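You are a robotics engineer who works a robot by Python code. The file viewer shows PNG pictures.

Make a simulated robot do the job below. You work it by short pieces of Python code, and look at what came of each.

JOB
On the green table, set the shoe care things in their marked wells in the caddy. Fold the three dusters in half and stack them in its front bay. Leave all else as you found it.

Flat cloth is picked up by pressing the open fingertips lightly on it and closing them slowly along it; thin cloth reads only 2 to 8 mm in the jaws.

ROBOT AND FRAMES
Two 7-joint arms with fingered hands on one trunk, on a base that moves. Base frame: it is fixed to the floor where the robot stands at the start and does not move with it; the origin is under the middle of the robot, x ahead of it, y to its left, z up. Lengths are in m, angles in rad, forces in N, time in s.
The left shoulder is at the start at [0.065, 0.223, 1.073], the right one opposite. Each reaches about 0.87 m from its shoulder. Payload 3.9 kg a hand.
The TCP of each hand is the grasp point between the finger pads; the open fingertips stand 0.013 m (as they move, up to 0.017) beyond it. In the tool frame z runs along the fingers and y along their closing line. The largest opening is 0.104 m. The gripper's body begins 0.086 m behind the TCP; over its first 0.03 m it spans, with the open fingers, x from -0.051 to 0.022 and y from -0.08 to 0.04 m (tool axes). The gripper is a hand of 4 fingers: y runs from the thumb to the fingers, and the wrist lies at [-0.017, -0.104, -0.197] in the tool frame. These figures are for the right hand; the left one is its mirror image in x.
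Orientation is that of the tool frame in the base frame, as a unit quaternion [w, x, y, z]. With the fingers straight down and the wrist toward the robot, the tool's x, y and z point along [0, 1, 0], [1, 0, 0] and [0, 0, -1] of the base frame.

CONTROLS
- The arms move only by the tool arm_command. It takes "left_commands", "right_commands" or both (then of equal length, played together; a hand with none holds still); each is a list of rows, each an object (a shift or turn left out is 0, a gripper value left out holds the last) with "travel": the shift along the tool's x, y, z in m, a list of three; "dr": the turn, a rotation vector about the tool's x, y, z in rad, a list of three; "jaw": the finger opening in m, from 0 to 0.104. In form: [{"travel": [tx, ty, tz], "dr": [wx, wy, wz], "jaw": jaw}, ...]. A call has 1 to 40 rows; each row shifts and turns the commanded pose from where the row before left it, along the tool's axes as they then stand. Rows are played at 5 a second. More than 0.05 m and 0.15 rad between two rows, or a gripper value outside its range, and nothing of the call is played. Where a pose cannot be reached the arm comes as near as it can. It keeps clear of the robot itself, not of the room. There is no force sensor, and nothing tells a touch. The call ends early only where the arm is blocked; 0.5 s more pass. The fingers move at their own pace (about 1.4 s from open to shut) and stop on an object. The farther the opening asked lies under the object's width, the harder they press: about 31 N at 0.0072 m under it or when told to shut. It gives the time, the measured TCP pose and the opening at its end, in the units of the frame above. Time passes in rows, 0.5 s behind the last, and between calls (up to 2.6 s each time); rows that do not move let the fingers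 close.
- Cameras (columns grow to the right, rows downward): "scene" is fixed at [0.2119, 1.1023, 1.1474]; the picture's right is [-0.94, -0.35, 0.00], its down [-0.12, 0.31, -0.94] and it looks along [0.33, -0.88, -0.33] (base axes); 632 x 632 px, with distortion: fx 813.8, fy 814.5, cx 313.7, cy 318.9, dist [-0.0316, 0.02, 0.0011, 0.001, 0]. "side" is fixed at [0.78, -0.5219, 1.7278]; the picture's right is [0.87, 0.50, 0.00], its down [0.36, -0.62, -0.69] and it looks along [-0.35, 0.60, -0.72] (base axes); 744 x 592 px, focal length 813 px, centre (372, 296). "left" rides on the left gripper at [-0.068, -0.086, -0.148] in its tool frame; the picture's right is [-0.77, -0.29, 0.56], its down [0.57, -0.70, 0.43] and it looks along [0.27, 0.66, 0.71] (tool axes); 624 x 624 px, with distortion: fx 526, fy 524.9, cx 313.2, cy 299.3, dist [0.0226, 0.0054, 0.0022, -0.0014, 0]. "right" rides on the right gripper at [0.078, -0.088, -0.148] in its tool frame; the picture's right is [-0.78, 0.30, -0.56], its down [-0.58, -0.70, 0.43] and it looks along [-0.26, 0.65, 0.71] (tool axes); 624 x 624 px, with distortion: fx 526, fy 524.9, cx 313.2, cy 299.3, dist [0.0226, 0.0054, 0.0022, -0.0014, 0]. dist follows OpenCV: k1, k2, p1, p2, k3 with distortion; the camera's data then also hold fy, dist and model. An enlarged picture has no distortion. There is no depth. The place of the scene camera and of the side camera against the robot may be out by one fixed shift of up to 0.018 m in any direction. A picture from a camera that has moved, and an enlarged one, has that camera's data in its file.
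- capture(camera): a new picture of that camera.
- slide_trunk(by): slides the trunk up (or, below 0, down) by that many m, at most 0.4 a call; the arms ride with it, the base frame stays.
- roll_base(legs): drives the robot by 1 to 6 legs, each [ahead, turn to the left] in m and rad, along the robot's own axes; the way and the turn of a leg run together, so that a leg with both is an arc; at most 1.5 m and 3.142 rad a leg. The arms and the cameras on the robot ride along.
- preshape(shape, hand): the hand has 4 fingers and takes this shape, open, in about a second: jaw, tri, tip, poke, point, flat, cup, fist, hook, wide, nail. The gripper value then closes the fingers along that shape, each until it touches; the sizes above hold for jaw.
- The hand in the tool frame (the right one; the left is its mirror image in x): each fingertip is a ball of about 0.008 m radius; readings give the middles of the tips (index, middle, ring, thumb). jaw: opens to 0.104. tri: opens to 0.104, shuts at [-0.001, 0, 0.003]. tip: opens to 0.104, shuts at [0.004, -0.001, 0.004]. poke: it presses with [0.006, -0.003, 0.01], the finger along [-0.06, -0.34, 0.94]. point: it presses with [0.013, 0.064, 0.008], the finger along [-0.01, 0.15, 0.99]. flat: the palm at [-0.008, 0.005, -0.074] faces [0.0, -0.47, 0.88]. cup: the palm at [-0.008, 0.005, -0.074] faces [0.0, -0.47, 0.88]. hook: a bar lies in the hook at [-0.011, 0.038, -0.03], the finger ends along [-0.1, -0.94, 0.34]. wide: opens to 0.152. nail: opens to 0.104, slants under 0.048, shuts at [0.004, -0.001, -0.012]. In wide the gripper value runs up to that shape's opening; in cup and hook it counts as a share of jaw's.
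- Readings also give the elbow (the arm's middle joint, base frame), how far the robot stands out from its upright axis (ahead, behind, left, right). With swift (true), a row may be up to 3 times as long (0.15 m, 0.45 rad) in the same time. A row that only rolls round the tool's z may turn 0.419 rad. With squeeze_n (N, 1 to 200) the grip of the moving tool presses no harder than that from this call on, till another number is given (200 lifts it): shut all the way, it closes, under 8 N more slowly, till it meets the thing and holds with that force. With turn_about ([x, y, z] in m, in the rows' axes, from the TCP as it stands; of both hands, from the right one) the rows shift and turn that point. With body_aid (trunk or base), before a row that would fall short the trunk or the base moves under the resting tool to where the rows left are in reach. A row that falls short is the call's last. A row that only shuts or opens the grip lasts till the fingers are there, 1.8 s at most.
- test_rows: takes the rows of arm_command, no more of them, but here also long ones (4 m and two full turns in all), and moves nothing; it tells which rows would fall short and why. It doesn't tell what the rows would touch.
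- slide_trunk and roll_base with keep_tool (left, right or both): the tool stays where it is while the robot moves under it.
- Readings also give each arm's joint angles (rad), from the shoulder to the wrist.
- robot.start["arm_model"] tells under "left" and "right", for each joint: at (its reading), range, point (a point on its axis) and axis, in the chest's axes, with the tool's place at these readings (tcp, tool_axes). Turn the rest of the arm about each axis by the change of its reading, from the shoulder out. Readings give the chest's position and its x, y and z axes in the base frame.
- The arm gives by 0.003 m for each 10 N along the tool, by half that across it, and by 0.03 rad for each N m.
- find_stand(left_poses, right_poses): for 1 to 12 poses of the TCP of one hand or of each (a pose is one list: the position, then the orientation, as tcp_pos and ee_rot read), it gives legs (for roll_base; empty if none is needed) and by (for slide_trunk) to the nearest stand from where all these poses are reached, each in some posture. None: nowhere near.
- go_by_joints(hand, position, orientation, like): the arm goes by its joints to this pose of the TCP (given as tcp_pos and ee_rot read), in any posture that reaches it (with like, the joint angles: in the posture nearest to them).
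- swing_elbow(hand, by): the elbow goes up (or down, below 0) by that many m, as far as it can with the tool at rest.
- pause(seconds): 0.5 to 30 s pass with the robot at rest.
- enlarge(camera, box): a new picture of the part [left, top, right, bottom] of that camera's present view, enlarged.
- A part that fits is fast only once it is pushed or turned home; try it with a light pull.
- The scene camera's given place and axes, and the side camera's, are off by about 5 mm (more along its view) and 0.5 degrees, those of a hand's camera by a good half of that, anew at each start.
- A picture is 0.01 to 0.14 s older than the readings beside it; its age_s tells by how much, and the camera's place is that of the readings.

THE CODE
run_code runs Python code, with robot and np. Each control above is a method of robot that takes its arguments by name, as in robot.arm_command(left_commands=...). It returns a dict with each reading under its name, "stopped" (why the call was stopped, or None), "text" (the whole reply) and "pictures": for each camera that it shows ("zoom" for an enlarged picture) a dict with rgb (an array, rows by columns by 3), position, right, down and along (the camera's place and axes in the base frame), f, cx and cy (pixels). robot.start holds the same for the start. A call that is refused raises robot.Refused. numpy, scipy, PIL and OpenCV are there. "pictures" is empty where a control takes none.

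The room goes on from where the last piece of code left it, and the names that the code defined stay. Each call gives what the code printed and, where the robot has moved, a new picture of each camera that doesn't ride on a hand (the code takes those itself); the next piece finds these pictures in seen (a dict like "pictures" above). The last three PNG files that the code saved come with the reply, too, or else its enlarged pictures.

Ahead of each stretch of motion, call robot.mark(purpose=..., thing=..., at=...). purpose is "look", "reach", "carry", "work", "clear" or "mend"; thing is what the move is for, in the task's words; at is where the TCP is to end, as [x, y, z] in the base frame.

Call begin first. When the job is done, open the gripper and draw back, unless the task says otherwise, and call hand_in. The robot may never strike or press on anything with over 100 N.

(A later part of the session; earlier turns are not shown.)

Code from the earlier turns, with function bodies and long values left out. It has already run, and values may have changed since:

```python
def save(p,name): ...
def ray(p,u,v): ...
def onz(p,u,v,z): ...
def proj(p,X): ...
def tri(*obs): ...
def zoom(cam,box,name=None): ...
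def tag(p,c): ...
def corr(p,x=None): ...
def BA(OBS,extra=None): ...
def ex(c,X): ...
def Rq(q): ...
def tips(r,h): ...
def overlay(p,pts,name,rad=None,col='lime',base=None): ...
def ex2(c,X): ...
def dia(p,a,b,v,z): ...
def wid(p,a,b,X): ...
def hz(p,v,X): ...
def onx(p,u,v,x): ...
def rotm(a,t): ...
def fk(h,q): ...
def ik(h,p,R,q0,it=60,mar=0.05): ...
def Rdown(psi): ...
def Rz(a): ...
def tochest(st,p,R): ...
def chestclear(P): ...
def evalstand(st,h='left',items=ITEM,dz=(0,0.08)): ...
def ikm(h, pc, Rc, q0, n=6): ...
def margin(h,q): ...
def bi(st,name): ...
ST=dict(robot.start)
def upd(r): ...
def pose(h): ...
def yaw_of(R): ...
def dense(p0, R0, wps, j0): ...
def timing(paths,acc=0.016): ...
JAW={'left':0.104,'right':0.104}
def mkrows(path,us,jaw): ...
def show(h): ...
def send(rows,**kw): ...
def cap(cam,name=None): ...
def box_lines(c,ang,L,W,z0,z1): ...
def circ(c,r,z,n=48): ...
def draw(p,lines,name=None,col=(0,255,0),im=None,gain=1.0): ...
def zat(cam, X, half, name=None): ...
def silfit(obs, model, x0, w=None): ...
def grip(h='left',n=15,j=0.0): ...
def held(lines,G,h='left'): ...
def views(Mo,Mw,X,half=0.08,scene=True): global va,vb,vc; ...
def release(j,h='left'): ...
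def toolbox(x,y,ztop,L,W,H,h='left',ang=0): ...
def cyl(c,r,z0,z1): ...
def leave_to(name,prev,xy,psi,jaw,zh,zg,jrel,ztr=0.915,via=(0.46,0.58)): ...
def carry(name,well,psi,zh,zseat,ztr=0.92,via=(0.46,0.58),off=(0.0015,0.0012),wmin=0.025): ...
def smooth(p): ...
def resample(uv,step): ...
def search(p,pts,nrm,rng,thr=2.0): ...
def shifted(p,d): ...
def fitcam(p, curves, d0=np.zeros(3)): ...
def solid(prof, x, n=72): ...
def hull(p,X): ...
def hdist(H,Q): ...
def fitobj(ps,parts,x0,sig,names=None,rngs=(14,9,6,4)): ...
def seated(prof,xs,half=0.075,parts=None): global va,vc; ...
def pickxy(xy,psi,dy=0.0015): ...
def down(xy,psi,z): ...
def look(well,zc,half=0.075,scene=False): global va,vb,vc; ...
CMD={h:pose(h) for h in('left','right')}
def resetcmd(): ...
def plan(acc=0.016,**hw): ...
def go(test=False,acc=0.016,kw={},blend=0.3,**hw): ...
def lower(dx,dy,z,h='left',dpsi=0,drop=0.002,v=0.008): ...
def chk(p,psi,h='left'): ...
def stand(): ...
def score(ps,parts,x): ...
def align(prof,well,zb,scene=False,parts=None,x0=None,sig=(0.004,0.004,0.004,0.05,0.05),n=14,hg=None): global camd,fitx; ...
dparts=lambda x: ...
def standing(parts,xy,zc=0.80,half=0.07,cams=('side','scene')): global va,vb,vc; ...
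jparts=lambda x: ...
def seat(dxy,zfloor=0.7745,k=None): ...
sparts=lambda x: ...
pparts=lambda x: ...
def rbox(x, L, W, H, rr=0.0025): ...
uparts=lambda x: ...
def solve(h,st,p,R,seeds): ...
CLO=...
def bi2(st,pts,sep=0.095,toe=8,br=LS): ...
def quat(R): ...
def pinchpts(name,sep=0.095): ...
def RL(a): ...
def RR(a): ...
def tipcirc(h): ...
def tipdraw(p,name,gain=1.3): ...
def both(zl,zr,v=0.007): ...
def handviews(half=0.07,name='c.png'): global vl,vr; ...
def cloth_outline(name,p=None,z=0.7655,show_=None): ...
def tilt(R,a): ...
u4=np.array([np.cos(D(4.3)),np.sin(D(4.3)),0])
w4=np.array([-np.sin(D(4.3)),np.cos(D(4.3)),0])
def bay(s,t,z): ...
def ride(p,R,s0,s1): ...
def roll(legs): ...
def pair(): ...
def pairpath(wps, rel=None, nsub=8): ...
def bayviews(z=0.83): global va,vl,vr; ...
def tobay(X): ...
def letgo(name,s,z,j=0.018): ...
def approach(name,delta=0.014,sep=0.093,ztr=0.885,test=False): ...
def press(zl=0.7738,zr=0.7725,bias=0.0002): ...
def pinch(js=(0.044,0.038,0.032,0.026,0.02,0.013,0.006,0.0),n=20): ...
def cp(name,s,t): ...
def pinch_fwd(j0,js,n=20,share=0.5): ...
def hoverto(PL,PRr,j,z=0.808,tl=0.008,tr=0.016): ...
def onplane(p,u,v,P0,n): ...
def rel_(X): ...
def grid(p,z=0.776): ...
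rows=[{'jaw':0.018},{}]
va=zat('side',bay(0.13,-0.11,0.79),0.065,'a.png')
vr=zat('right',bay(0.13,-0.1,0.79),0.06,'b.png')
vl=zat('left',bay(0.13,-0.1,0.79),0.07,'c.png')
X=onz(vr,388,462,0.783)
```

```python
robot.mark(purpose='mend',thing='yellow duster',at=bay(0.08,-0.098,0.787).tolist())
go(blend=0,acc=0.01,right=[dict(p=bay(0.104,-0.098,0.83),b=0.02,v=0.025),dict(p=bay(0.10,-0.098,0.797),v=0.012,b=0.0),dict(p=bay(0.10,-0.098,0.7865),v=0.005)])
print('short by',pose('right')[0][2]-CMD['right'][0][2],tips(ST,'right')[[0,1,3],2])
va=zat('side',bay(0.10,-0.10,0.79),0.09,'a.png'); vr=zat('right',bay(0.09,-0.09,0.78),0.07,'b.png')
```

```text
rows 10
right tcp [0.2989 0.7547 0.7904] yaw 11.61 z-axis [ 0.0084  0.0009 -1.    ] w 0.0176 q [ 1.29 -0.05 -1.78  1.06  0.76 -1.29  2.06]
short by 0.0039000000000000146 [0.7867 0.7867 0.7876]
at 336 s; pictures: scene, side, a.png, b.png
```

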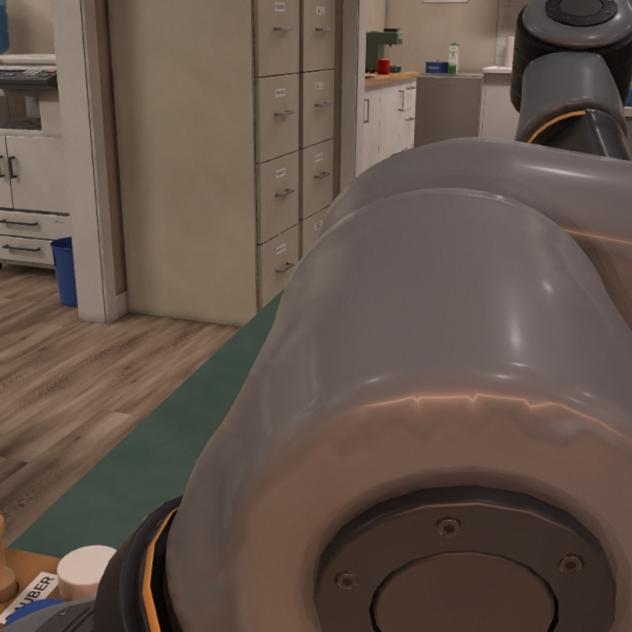

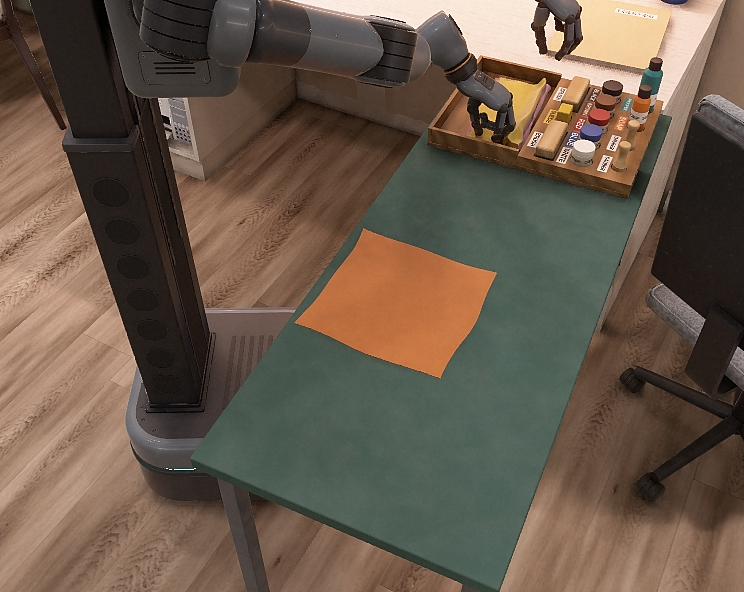

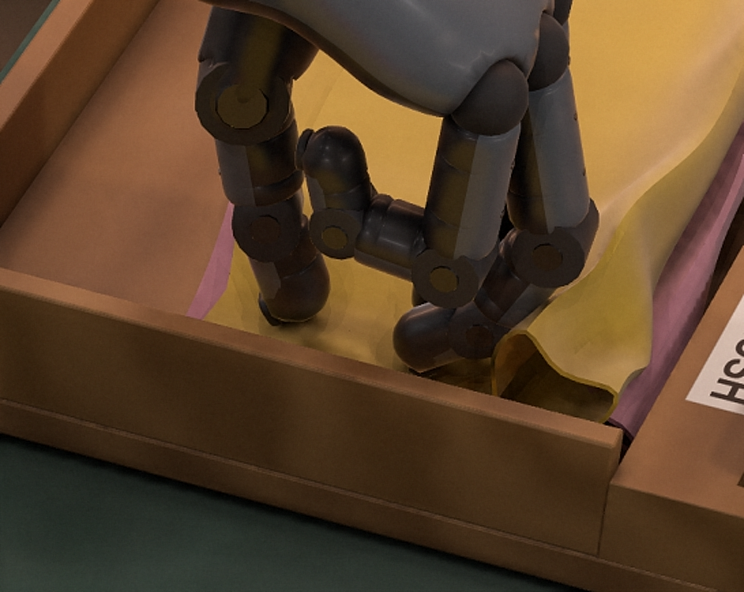

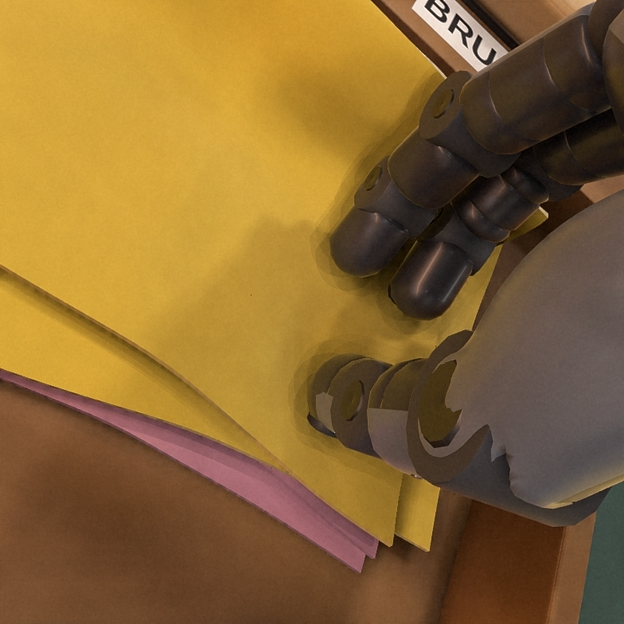

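```python
go(blend=0,acc=0.006,right=[dict(p=bay(0.098,-0.098,0.7884),v=0.003,b=0.001),dict(p=bay(0.080,-0.098,0.7884),v=0.004)])
print('short by',pose('right')[0][2]-CMD['right'][0][2],tips(ST,'right')[[0,1,3],2])
va=zat('side',bay(0.10,-0.10,0.79),0.09,'a.png'); vr=zat('right',bay(0.08,-0.09,0.78),0.08,'b.png')
```

```text
rows 6
right tcp [0.2806 0.7533 0.7905] yaw 11.61 z-axis [ 0.0128 -0.0001 -0.9999] w 0.0188 q [ 1.29 -0.06 -1.78  1.1   0.75 -1.33  2.09]
short by 0.0020999999999999908 [0.7869 0.7869 0.7886]
at 338 s; pictures: scene, side, a.png, b.png
```

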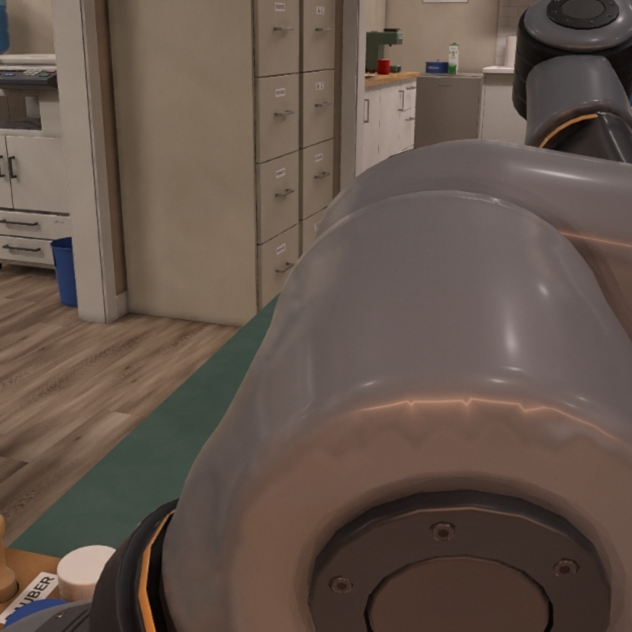

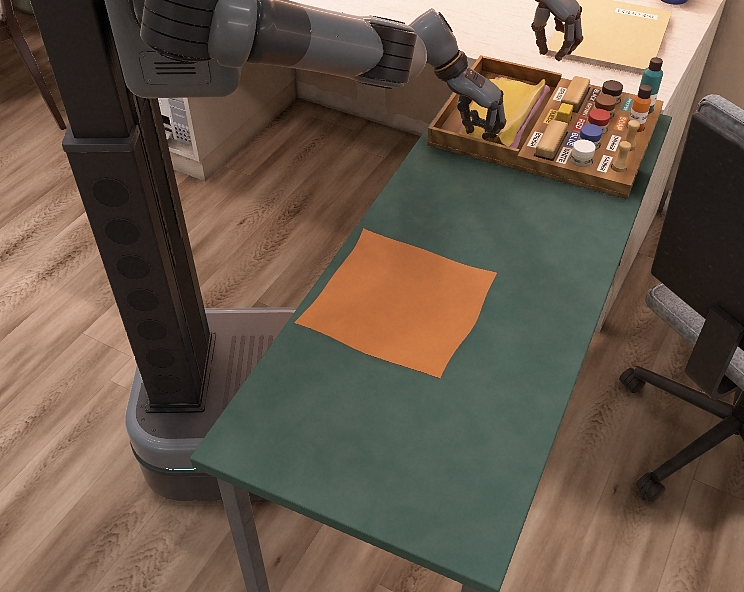

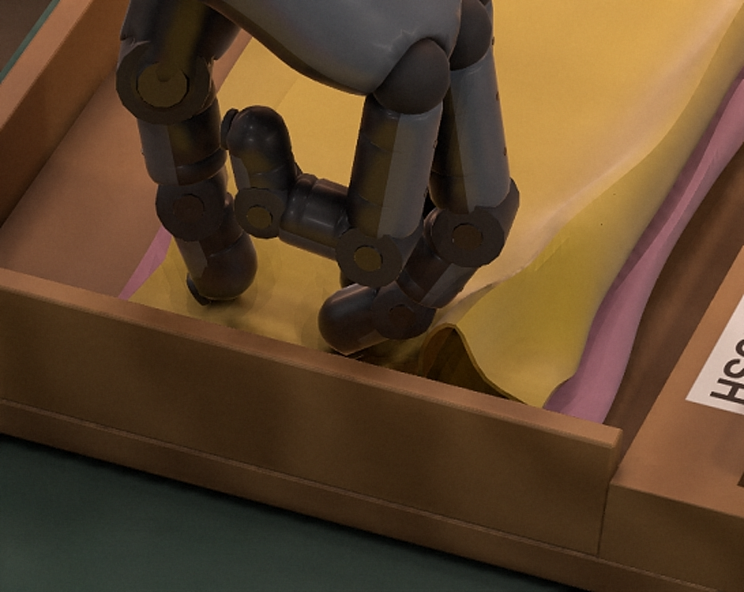

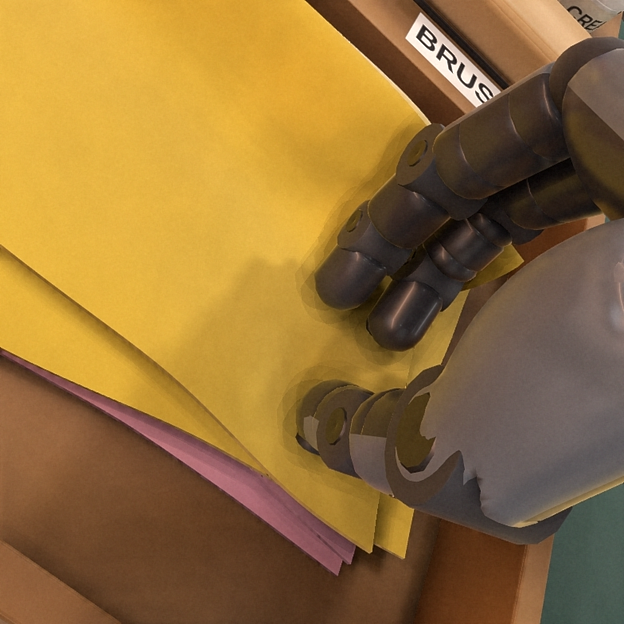

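```python
robot.mark(purpose='mend',thing='yellow duster',at=bay(0.16,-0.09,0.88).tolist())
go(acc=0.008,right=[dict(p=bay(0.081,-0.098,0.798),v=0.006,b=0.003),dict(p=bay(0.108,-0.098,0.800),v=0.008,b=0.008),dict(p=bay(0.138,-0.098,0.811),v=0.008,b=0.005),dict(p=bay(0.158,-0.090,0.88),v=0.025)])
va=zat('side',bay(0.10,-0.06,0.79),0.13,'a.png'); vr=zat('right',bay(0.12,-0.09,0.78),0.08,'b.png')
```

```text
rows 14
right tcp [0.3562 0.768  0.8805] yaw 11.77 z-axis [ 0.0087 -0.0019 -1.    ] w 0.0164 q [ 1.44  0.08 -1.66  1.15  0.87 -1.33  1.91]
at 341 s; pictures: scene, side, a.png, b.png
```

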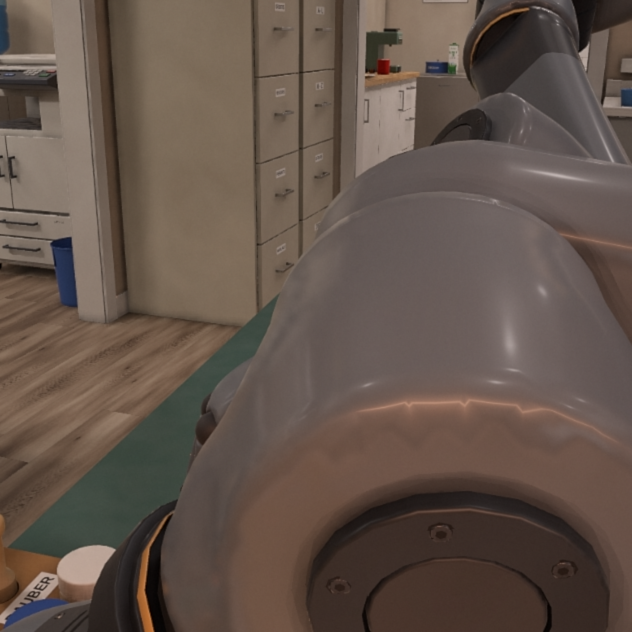

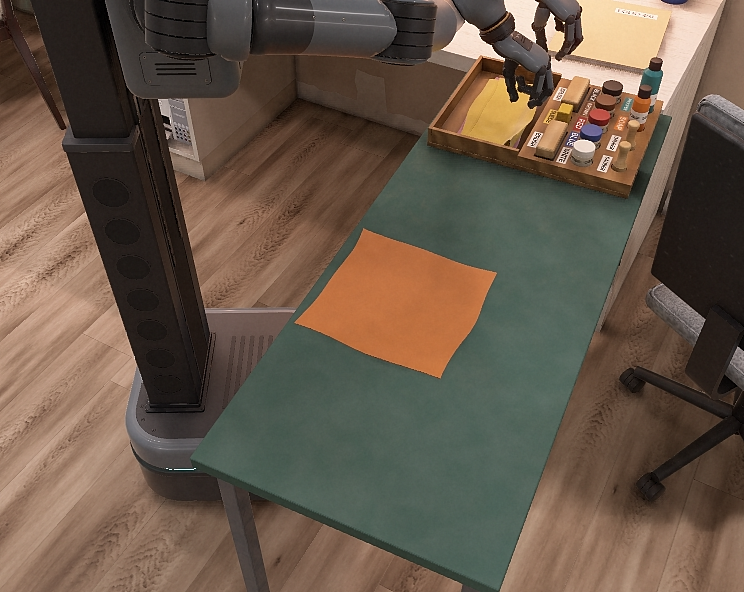

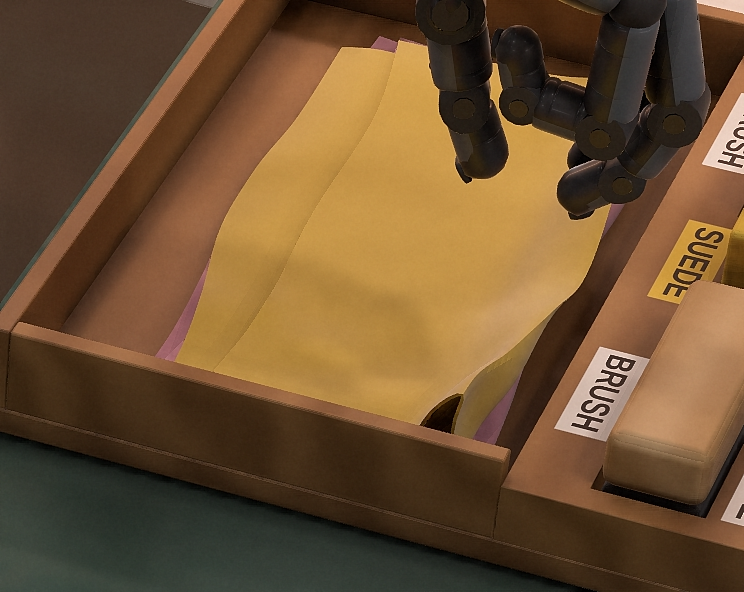

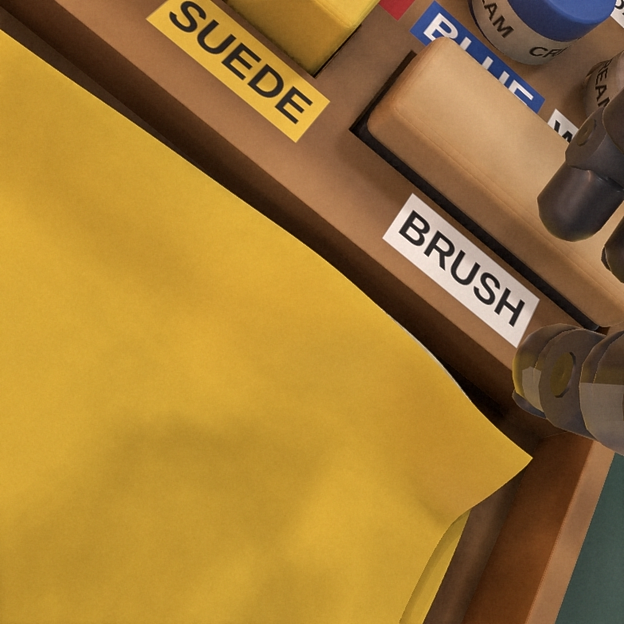

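```python
cloth_outline('orange')
print(stand())
a_,b_,an=pinchpts('orange',0.095); print(a_,b_,an)
W={h:[dict(p=(P[0],P[1],0.88),R=R,b=0.04),dict(p=(P[0],P[1],0.776))] for h,P,R in(('left',a_,RL(an)),('right',b_,RR(an)))}
r=go(test=True,**W)
```

```text
(-0.0967, 0.3288, np.float64(0.5413627506039537), 1.2204)
[0.343  0.3874 0.7655] [0.3571 0.198  0.7655] 4.259599717077805
rows 17
right hand would fall short: row 13 (row 13: the arm would meet the robot's body; short by 0.029 m and 0.0 rad; another posture of the arm reaches the last pose; with body_aid the robot looks for a place from which the rows are in reach)
left fingertips at the last pose, as now bent (base frame): [[0.361, 0.379, 0.77], [0.361, 0.398, 0.771], [0.338, 0.418, 0.829], [0.326, 0.389, 0.772]]
right fingertips at the last pose, as now bent (base frame): [[0.373, 0.208, 0.77], [0.376, 0.19, 0.77], [0.356, 0.166, 0.828], [0.34, 0.194, 0.771]]
at 341 s; pictures: scene, side, a.png
```

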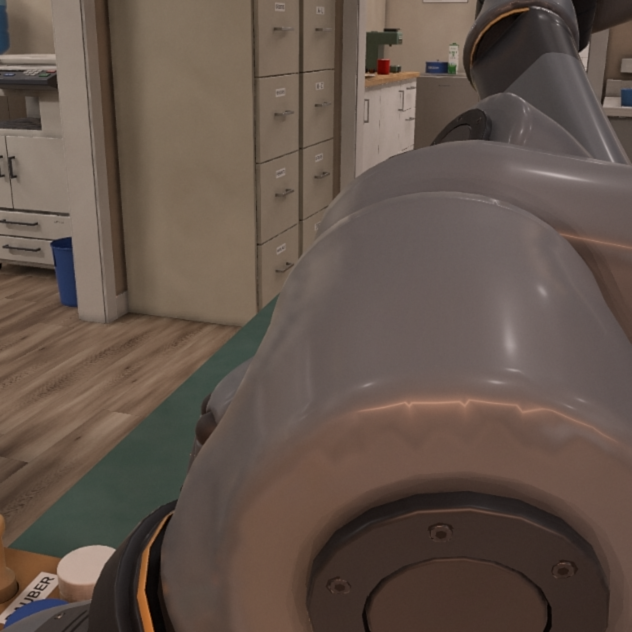

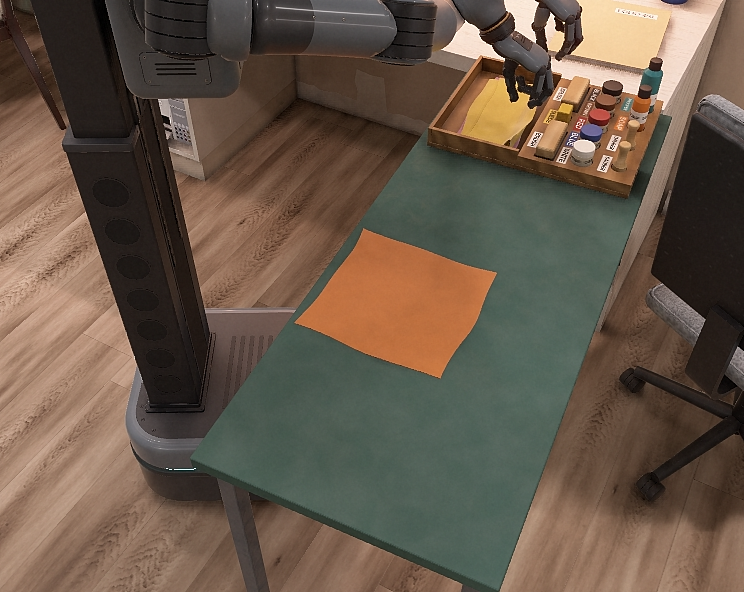

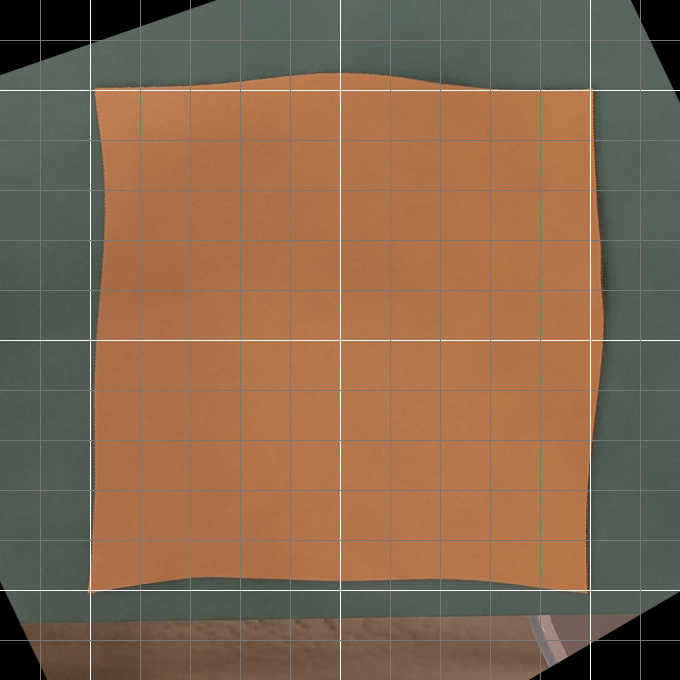

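```python
s0=stand()
def after(s,leg):
    d,th=leg; h=s[2]
    ch=d*np.sinc(th/2/np.pi); return (s[0]+ch*np.cos(h+th/2),s[1]+ch*np.sin(h+th/2),h+th,s[3])
c=CLO['orange'].mean(0)
for leg in ([0,-0.3],[0,-0.45],[-0.03,-0.3],[-0.03,-0.45],[-0.06,-0.3],[-0.06,-0.45],[-0.06,-0.55]):
    s1=after(s0,leg); W={}
    for h,P,R in(('left',a_,RL(an)),('right',b_,RR(an))):
        W[h]=[]
        for z in (0.89,0.776,0.945):
            p,R_=ride(np.r_[P[:2],z],R,s1,s0); W[h].append(dict(p=p,R=R_,b=0.0,v=0.045))
    pl=plan(0.03,**W); r=robot.test_rows(**{h+'_commands':pl[h][0][:40] for h in pl})
    print(leg,np.round(s1,3),bi2(s1,[np.r_[c[:2],0.776],np.r_[c[:2],0.94]],toe=6),r['text'].split('\n')[0][:150],W['left'][0]['p'].round(3),W['right'][0]['p'].round(3))
```

```text
[0, -0.3] [-0.097  0.329  0.241  1.22 ] -1.03 every row is in reach [0.306 0.515 0.89 ] [0.375 0.338 0.89 ]
[0, -0.45] [-0.097  0.329  0.091  1.22 ] 0.08 every row is in reach [0.274 0.573 0.89 ] [0.369 0.408 0.89 ]
[-0.03, -0.3] [-0.124  0.317  0.241  1.22 ] 0.07 every row is in reach [0.329 0.534 0.89 ] [0.398 0.357 0.89 ]
[-0.03, -0.45] [-0.125  0.32   0.091  1.22 ] 0.12 every row is in reach [0.295 0.593 0.89 ] [0.39  0.429 0.89 ]
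[-0.06, -0.3] [-0.152  0.306  0.241  1.22 ] 0.11 every row is in reach [0.352 0.553 0.89 ] [0.422 0.376 0.89 ]
[-0.06, -0.45] [-0.153  0.31   0.091  1.22 ] 0.2 every row is in reach [0.317 0.614 0.89 ] [0.412 0.45  0.89 ]
[-0.06, -0.55] [-0.154  0.313 -0.009  1.22 ] 0.28 every row is in reach [0.288 0.652 0.89 ] [0.399 0.498 0.89 ]
at 341 s; pictures: scene, side
```

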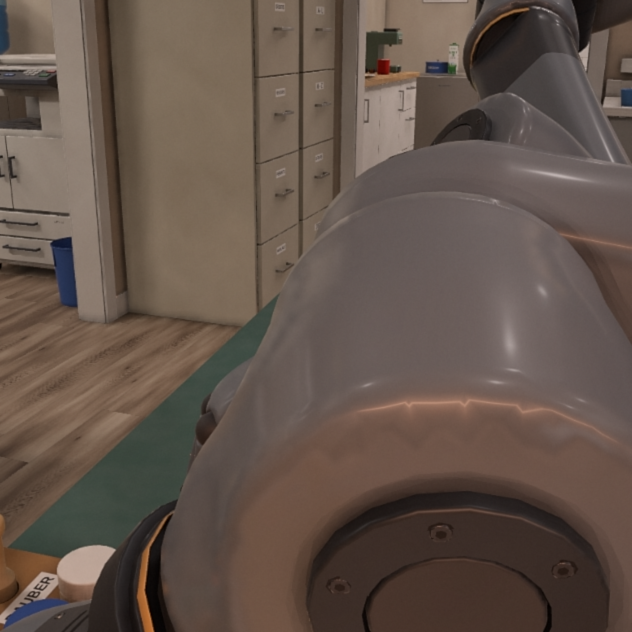

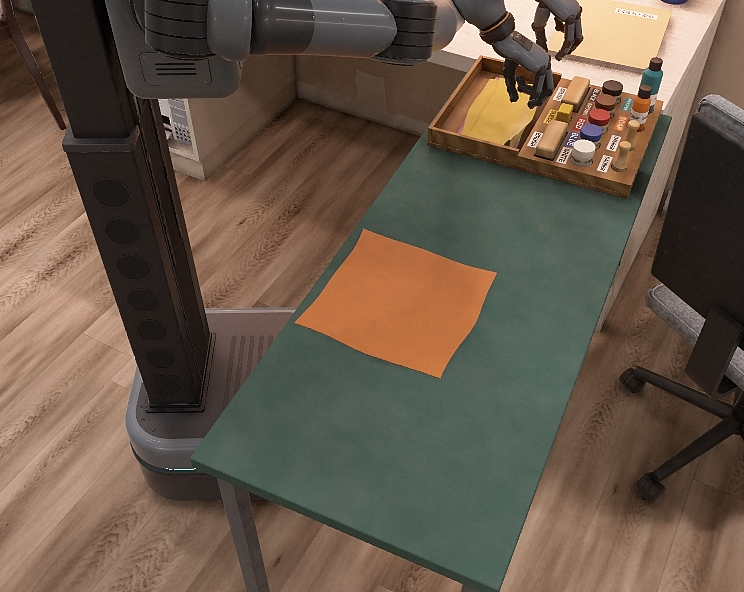

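```python
leg=[-0.06,-0.45]; s0=stand(); s1=after(s0,leg); ang=an
PL=cp('orange',0.0165,0.1015); PRr=cp('orange',0.016,-0.110)
TG={'left':(PL,tilt(RL(ang),0.022)),'right':(PRr,tilt(RR(ang),0.013))}
W={}
for h,(P,R) in TG.items():
    p,R_=ride(np.r_[P[:2],0.87],R,s1,s0); W[h]=[dict(p=p,R=R_,v=0.04,j=0.036)]
r=go(test=True,**W)
if 'every row is in reach' in r['text']:
    robot.mark(purpose='reach',thing='orange duster',at=[float(PRr[0]),float(PRr[1]),0.776])
    go(**W); r=roll([leg]); print(r.get('stopped'))
    for h in CMD: show(h)
    W={h:[dict(p=(P[0],P[1],0.83),R=R,b=0.02,v=0.025),dict(p=(P[0],P[1],0.791),v=0.02)] for h,(P,R) in TG.items()}
    r=go(test=True,**W)
    if 'every row is in reach' in r['text']:
        go(**W)
        for h in CMD: print(h,tips(ST,h)[[0,1,3]],ST[h+'_fingertips'])
        cloth_outline('orange'); handviews(0.08)
```

```text
rows 11
every row is in reach
left fingertips at the last pose, as now bent (base frame): [[0.347, 0.627, 0.866], [0.339, 0.645, 0.866], [0.309, 0.652, 0.923], [0.312, 0.62, 0.866]]
right fingertips at the last pose, as now bent (base frame): [[0.443, 0.461, 0.865], [0.454, 0.445, 0.865], [0.445, 0.415, 0.923], [0.419, 0.433, 0.866]]
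rows 11
left tcp [0.3278 0.6283 0.8687] yaw 23.92 z-axis [ 0.0209  0.0174 -0.9996] w 0.0338 q [ 0.27  0.35 -0.78  1.97 -0.04 -1.41  0.81]
right tcp [0.4331 0.4443 0.8688] yaw 36.00 z-axis [ 0.0135  0.0133 -0.9998] w 0.0328 q [ 1.24  1.32 -1.89  2.2   0.28 -0.84  1.74]
[-0.1534  0.3096  0.0937  1.2217] 5.370799670638372
None
left tcp [0.359  0.3963 0.8691] yaw -1.30 z-axis [ 0.0255  0.0054 -0.9997] w 0.0338 q [ 0.27  0.35 -0.78  1.97 -0.04 -1.42  0.82]
right tcp [0.3748 0.1844 0.8686] yaw 10.30 z-axis [ 0.0151  0.0056 -0.9999] w 0.0328 q [ 1.24  1.31 -1.89  2.2   0.29 -0.84  1.74]
rows 5
every row is in reach
left fingertips at the last pose, as now bent (base frame): [[0.384, 0.386, 0.788], [0.386, 0.405, 0.788], [0.352, 0.425, 0.845], [0.333, 0.396, 0.787]]
right fingertips at the last pose, as now bent (base frame): [[0.397, 0.197, 0.787], [0.402, 0.178, 0.787], [0.372, 0.153, 0.845], [0.347, 0.179, 0.788]]
rows 5
left tcp [0.3587 0.3941 0.7907] yaw -1.46 z-axis [ 0.0255  0.0053 -0.9997] w 0.0338 q [ 0.21  0.34 -0.83  1.79 -0.12 -1.21  0.87]
right tcp [0.374  0.184  0.7904] yaw 10.30 z-axis [ 0.0151  0.0056 -0.9999] w 0.0328 q [ 1.08  1.17 -1.89  2.    0.11 -0.79  1.85]
left [[0.3838 0.3846 0.7874]
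 [0.3855 0.4042 0.7871]
 [0.3329 0.3951 0.7869]] [[-0.0089, 0.0252, 0.0039], [0.0108, 0.0264, 0.0043], [0.03, -0.0069, -0.0537], [0.0003, -0.0259, 0.0031]]
right [[0.3966 0.1982 0.7867]
 [0.4021 0.1778 0.7871]
 [0.3481 0.1793 0.7868]] [[0.0099, 0.0247, 0.0041], [-0.0111, 0.0265, 0.0037], [-0.0301, -0.0066, -0.0535], [0.0, -0.0264, 0.0032]]
at 347 s; pictures: scene, side, a.png, c.png
```

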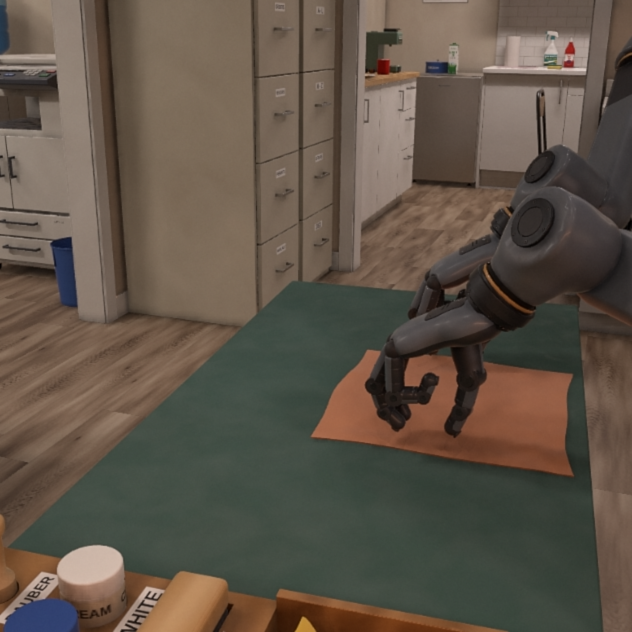

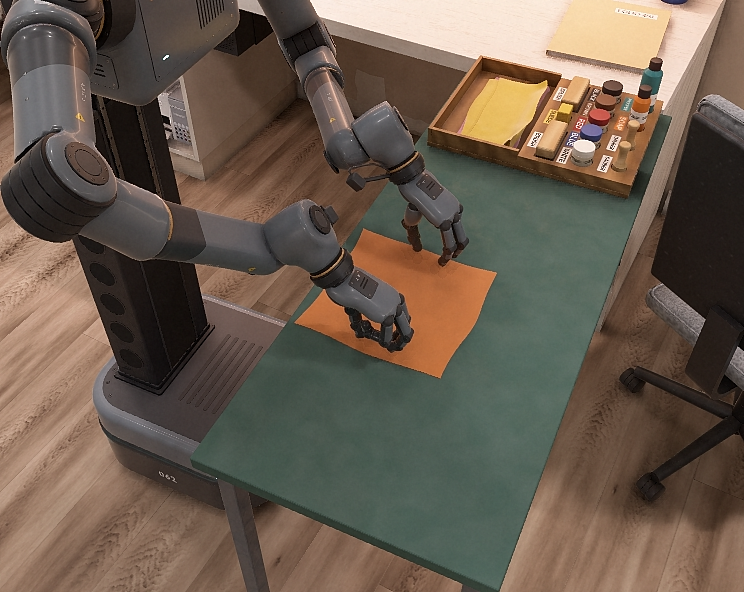

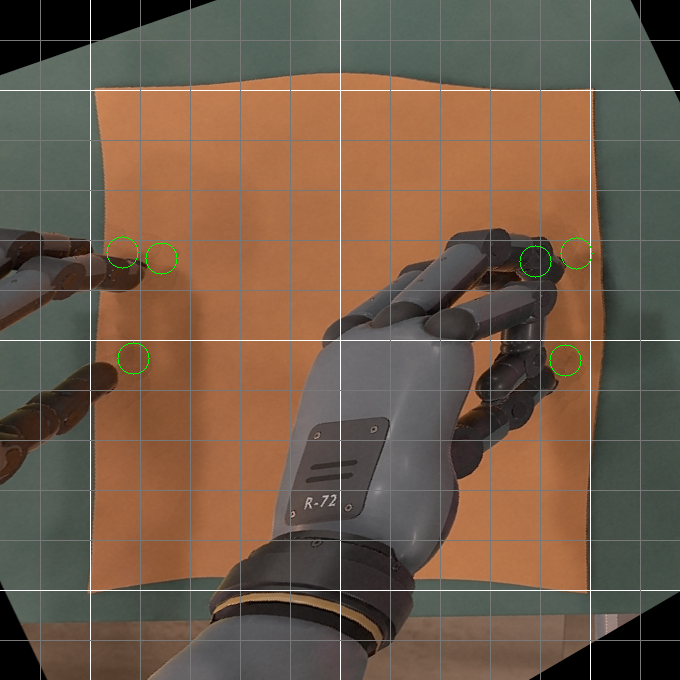

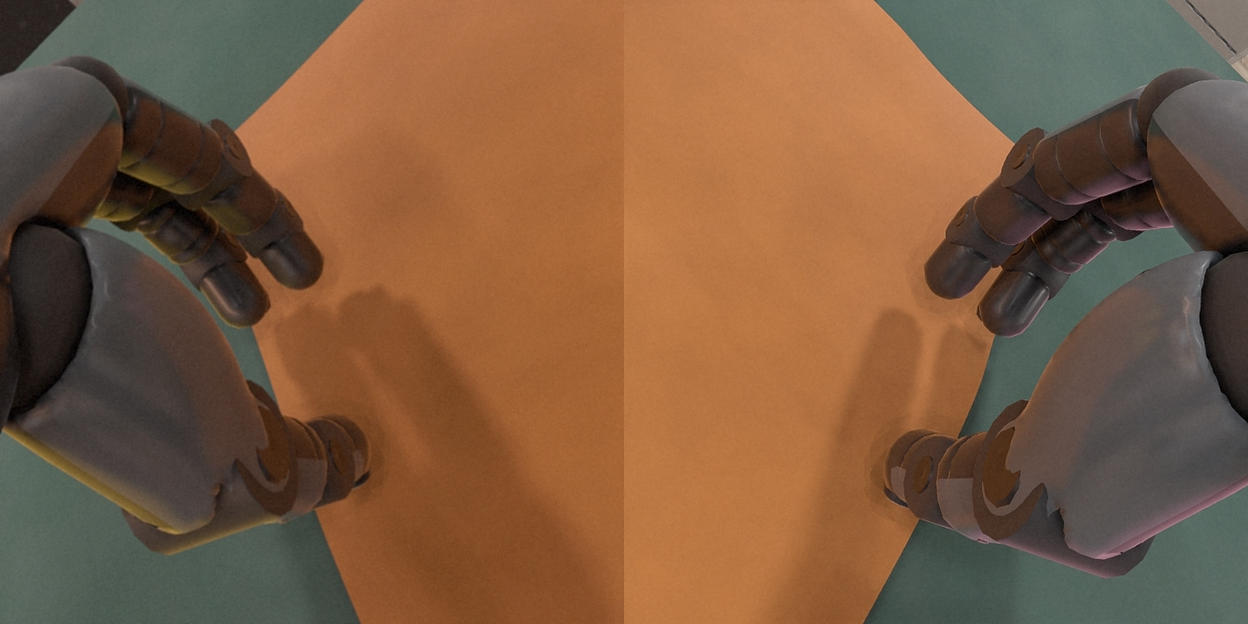

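```python
c=CLO['orange'].mean(0)
def st_(X): d=np.array(X)-c; return np.round([d@u4,d@w4],4)
for p,pts,h in((vl,[(252,330),(316,512),(358,620),(237,130),(360,2)],'left'),(vr,[(370,340),(292,520),(242,620),(390,143),(252,2)],'right')):
    print(h,[st_(onz(p,u,v,0.7655 if h=='left' else 0.7645)) for u,v in pts],'tips',[st_(t) for t in tips(ST,h)[[0,1,3]]])
```

```text
left [array([0.0544, 0.1186]), array([-0.004 ,  0.1221]), array([-0.0303,  0.1226]), array([0.1324, 0.0917]), array([0.1398, 0.0262])] tips [array([0.0405, 0.0891]), array([0.0437, 0.1086]), array([-0.0094,  0.1034])]
right [array([ 0.0506, -0.1315]), array([-0.0098, -0.1294]), array([-0.0355, -0.1269]), array([ 0.129 , -0.1091]), array([ 0.1357, -0.036 ])] tips [array([ 0.0394, -0.0977]), array([ 0.0433, -0.1184]), array([-0.0104, -0.1129])]
at 347 s; pictures: none, as the robot has not moved
```

```python
W={}
for h,z,a,ds in(('left',0.7738,0.002,0.0015),('right',0.7725,0.0,0.002)):
    p,R=CMD[h]; q=p+ds*u4
    W[h]=[dict(p=np.r_[q[:2],z+0.008],R=tilt(R,a),b=0.0,v=0.008),dict(p=np.r_[q[:2],z],v=0.006)]
go(blend=0,**W)
for h in W: print(h,'short by',round(pose(h)[0][2]-CMD[h][0][2],4),'tips z',tips(ST,h)[[0,1,3],2],ST[h+'_fingertips'])
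cloth_outline('orange'); handviews(0.06)
```

```text
rows 3
left tcp [0.3605 0.3944 0.7776] yaw -1.46 z-axis [ 0.0255  0.0053 -0.9997] w 0.0342 q [ 0.21  0.33 -0.84  1.74 -0.13 -1.17  0.88]
right tcp [0.3759 0.1848 0.7764] yaw 10.30 z-axis [ 0.0151  0.0056 -0.9999] w 0.0336 q [ 1.05  1.13 -1.88  1.94  0.09 -0.78  1.86]
left short by 0.0038 tips z [0.7743 0.774  0.7738] [[-0.0089, 0.0252, 0.0039], [0.0108, 0.0264, 0.0043], [0.03, -0.0069, -0.0537], [0.0003, -0.0259, 0.0031]]
right short by 0.0039 tips z [0.7727 0.7731 0.7729] [[0.0099, 0.0247, 0.0041], [-0.0111, 0.0265, 0.0037], [-0.0301, -0.0066, -0.0535], [-0.0007, -0.0265, 0.0031]]
at 348 s; pictures: scene, side, a.png, c.png
```

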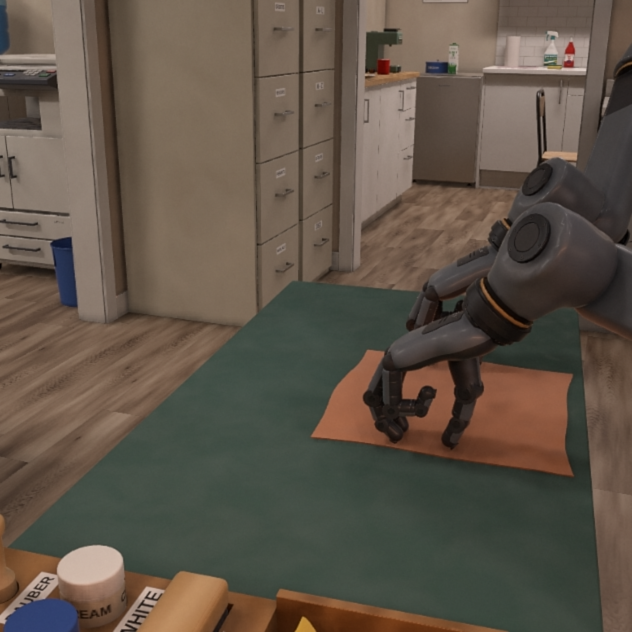

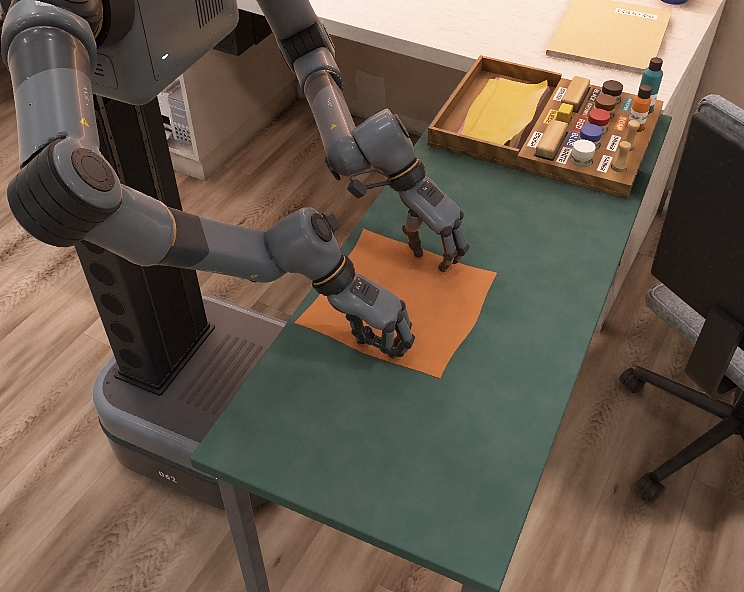

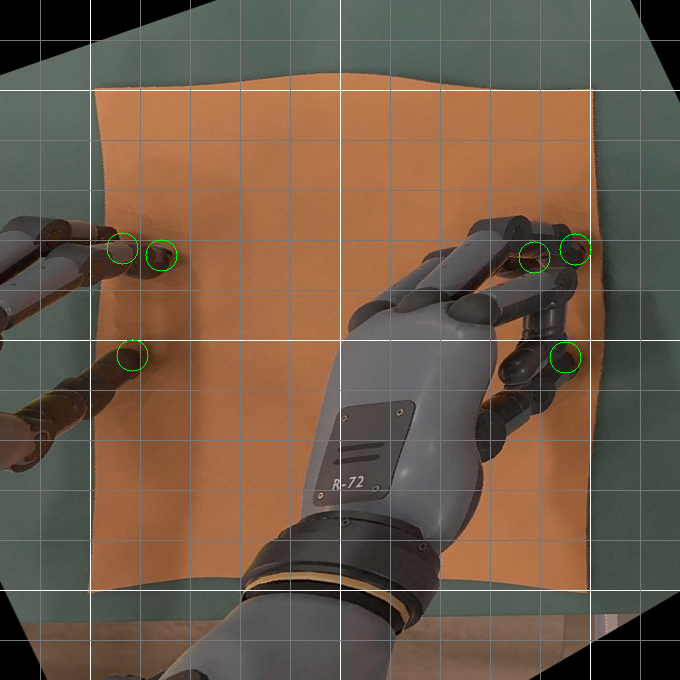

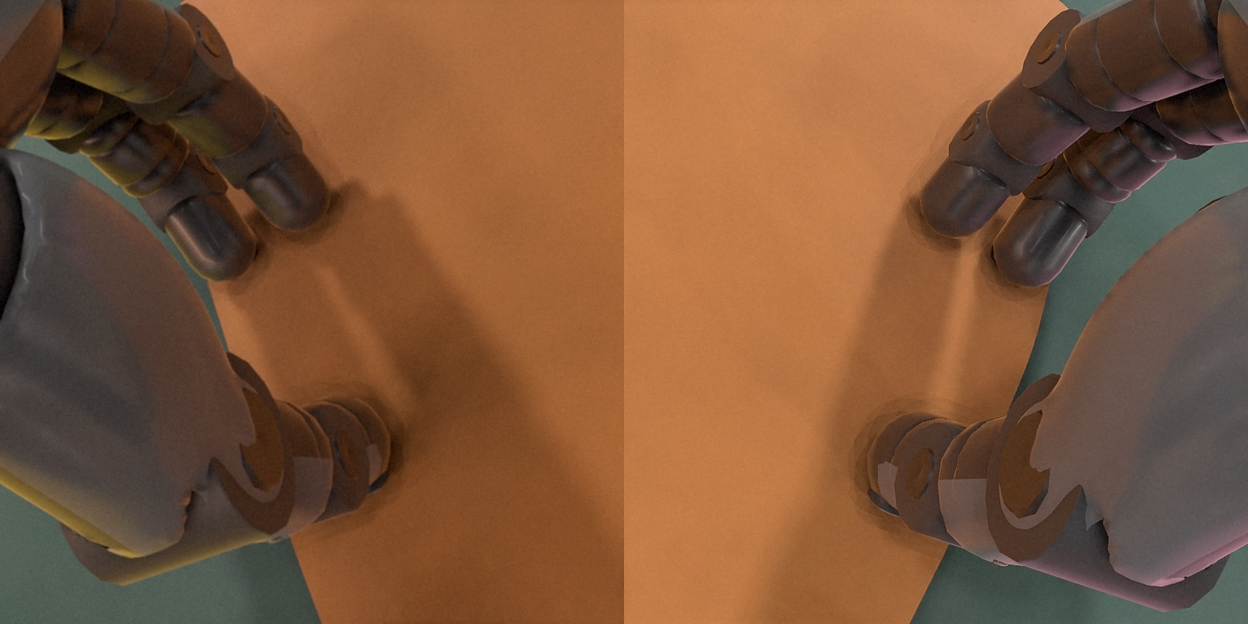

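```python
js=(0.032,0.028,0.024,0.02,0.016,0.012,0.008,0.004,0.0)
rows=[{'jaw':float(j)} for j in js]; rows[0]['travel']=[0,0,-0.0005]
r=upd(robot.arm_command(left_commands=rows,right_commands=rows,squeeze_n=20)); JAW['left']=JAW['right']=0.0
for h in CMD:
    p,R=CMD[h]; CMD[h]=(p-0.0005*R[:,2],R); show(h)
    t=np.array(ST[h+'_fingertips']); print(h,np.linalg.norm(t[:2]-t[3],axis=1).round(4))
cloth_outline('orange'); handviews(0.06)
```

```text
left tcp [0.3617 0.3946 0.7764] yaw -1.30 z-axis [ 0.0311  0.0025 -0.9995] w 0.0068 q [ 0.21  0.34 -0.84  1.74 -0.14 -1.16  0.89]
left [0.016  0.0156]
right tcp [0.3762 0.1848 0.7751] yaw 10.30 z-axis [ 0.0179  0.0059 -0.9998] w 0.0064 q [ 1.05  1.13 -1.88  1.94  0.08 -0.78  1.87]
right [0.017 0.017]
at 353 s; pictures: scene, side, a.png, c.png
```

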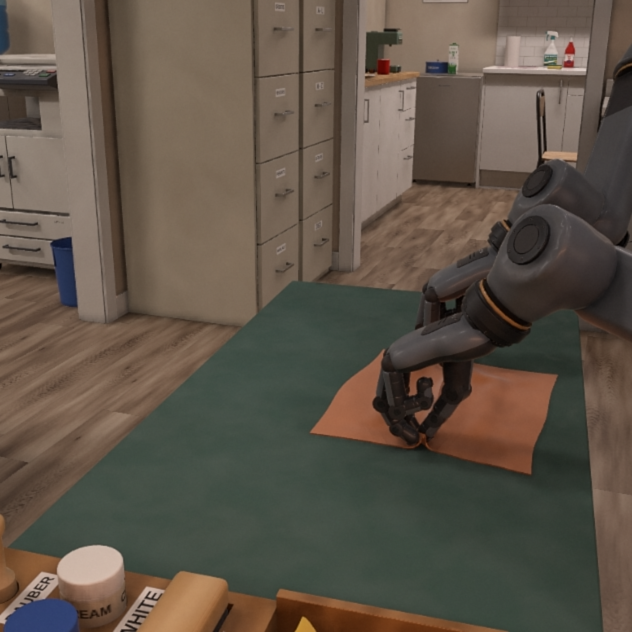

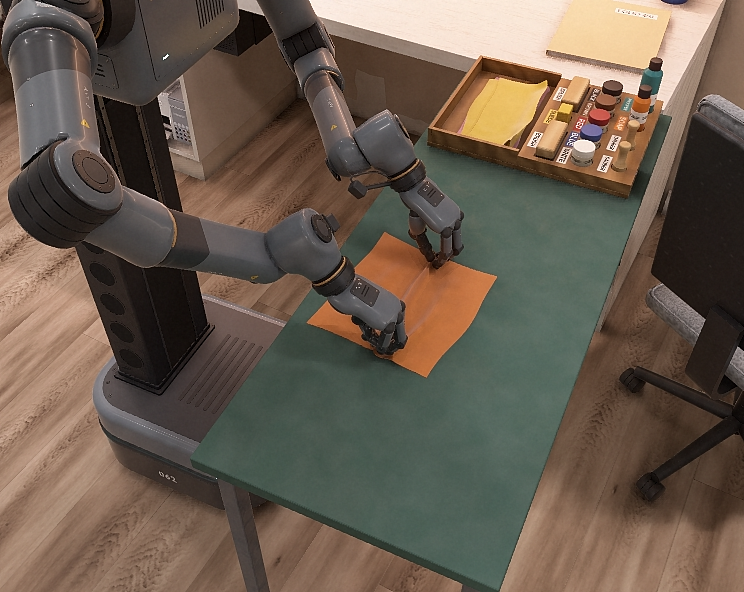

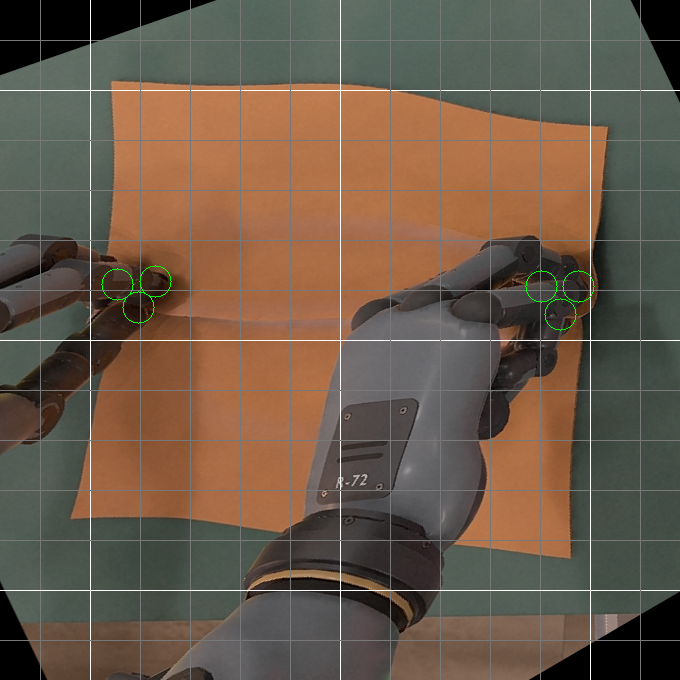

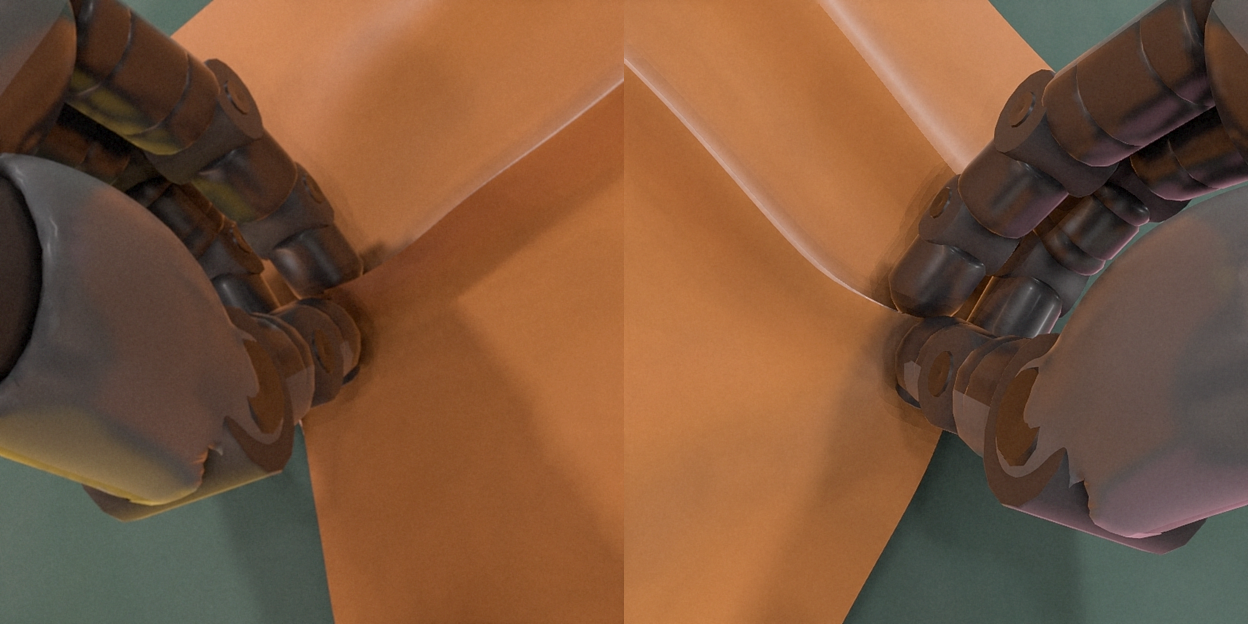

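```python
zat('scene',pose('left')[0],0.05,'a.png'); zat('side',pose('right')[0],0.06,'b.png'); handviews(0.03)
print(ST['left_fingertips'],ST['right_fingertips'])
```

```text
[[-0.0076, 0.0108, 0.0034], [0.0111, 0.0076, 0.0012], [0.0306, -0.0045, -0.0642], [-0.0003, -0.0029, -0.0004]] [[0.0079, 0.0093, 0.0036], [-0.0108, 0.0078, 0.0017], [-0.0296, -0.0062, -0.063], [-0.0001, -0.0053, 0.0002]]
at 353 s; pictures: a.png, b.png, c.png
```

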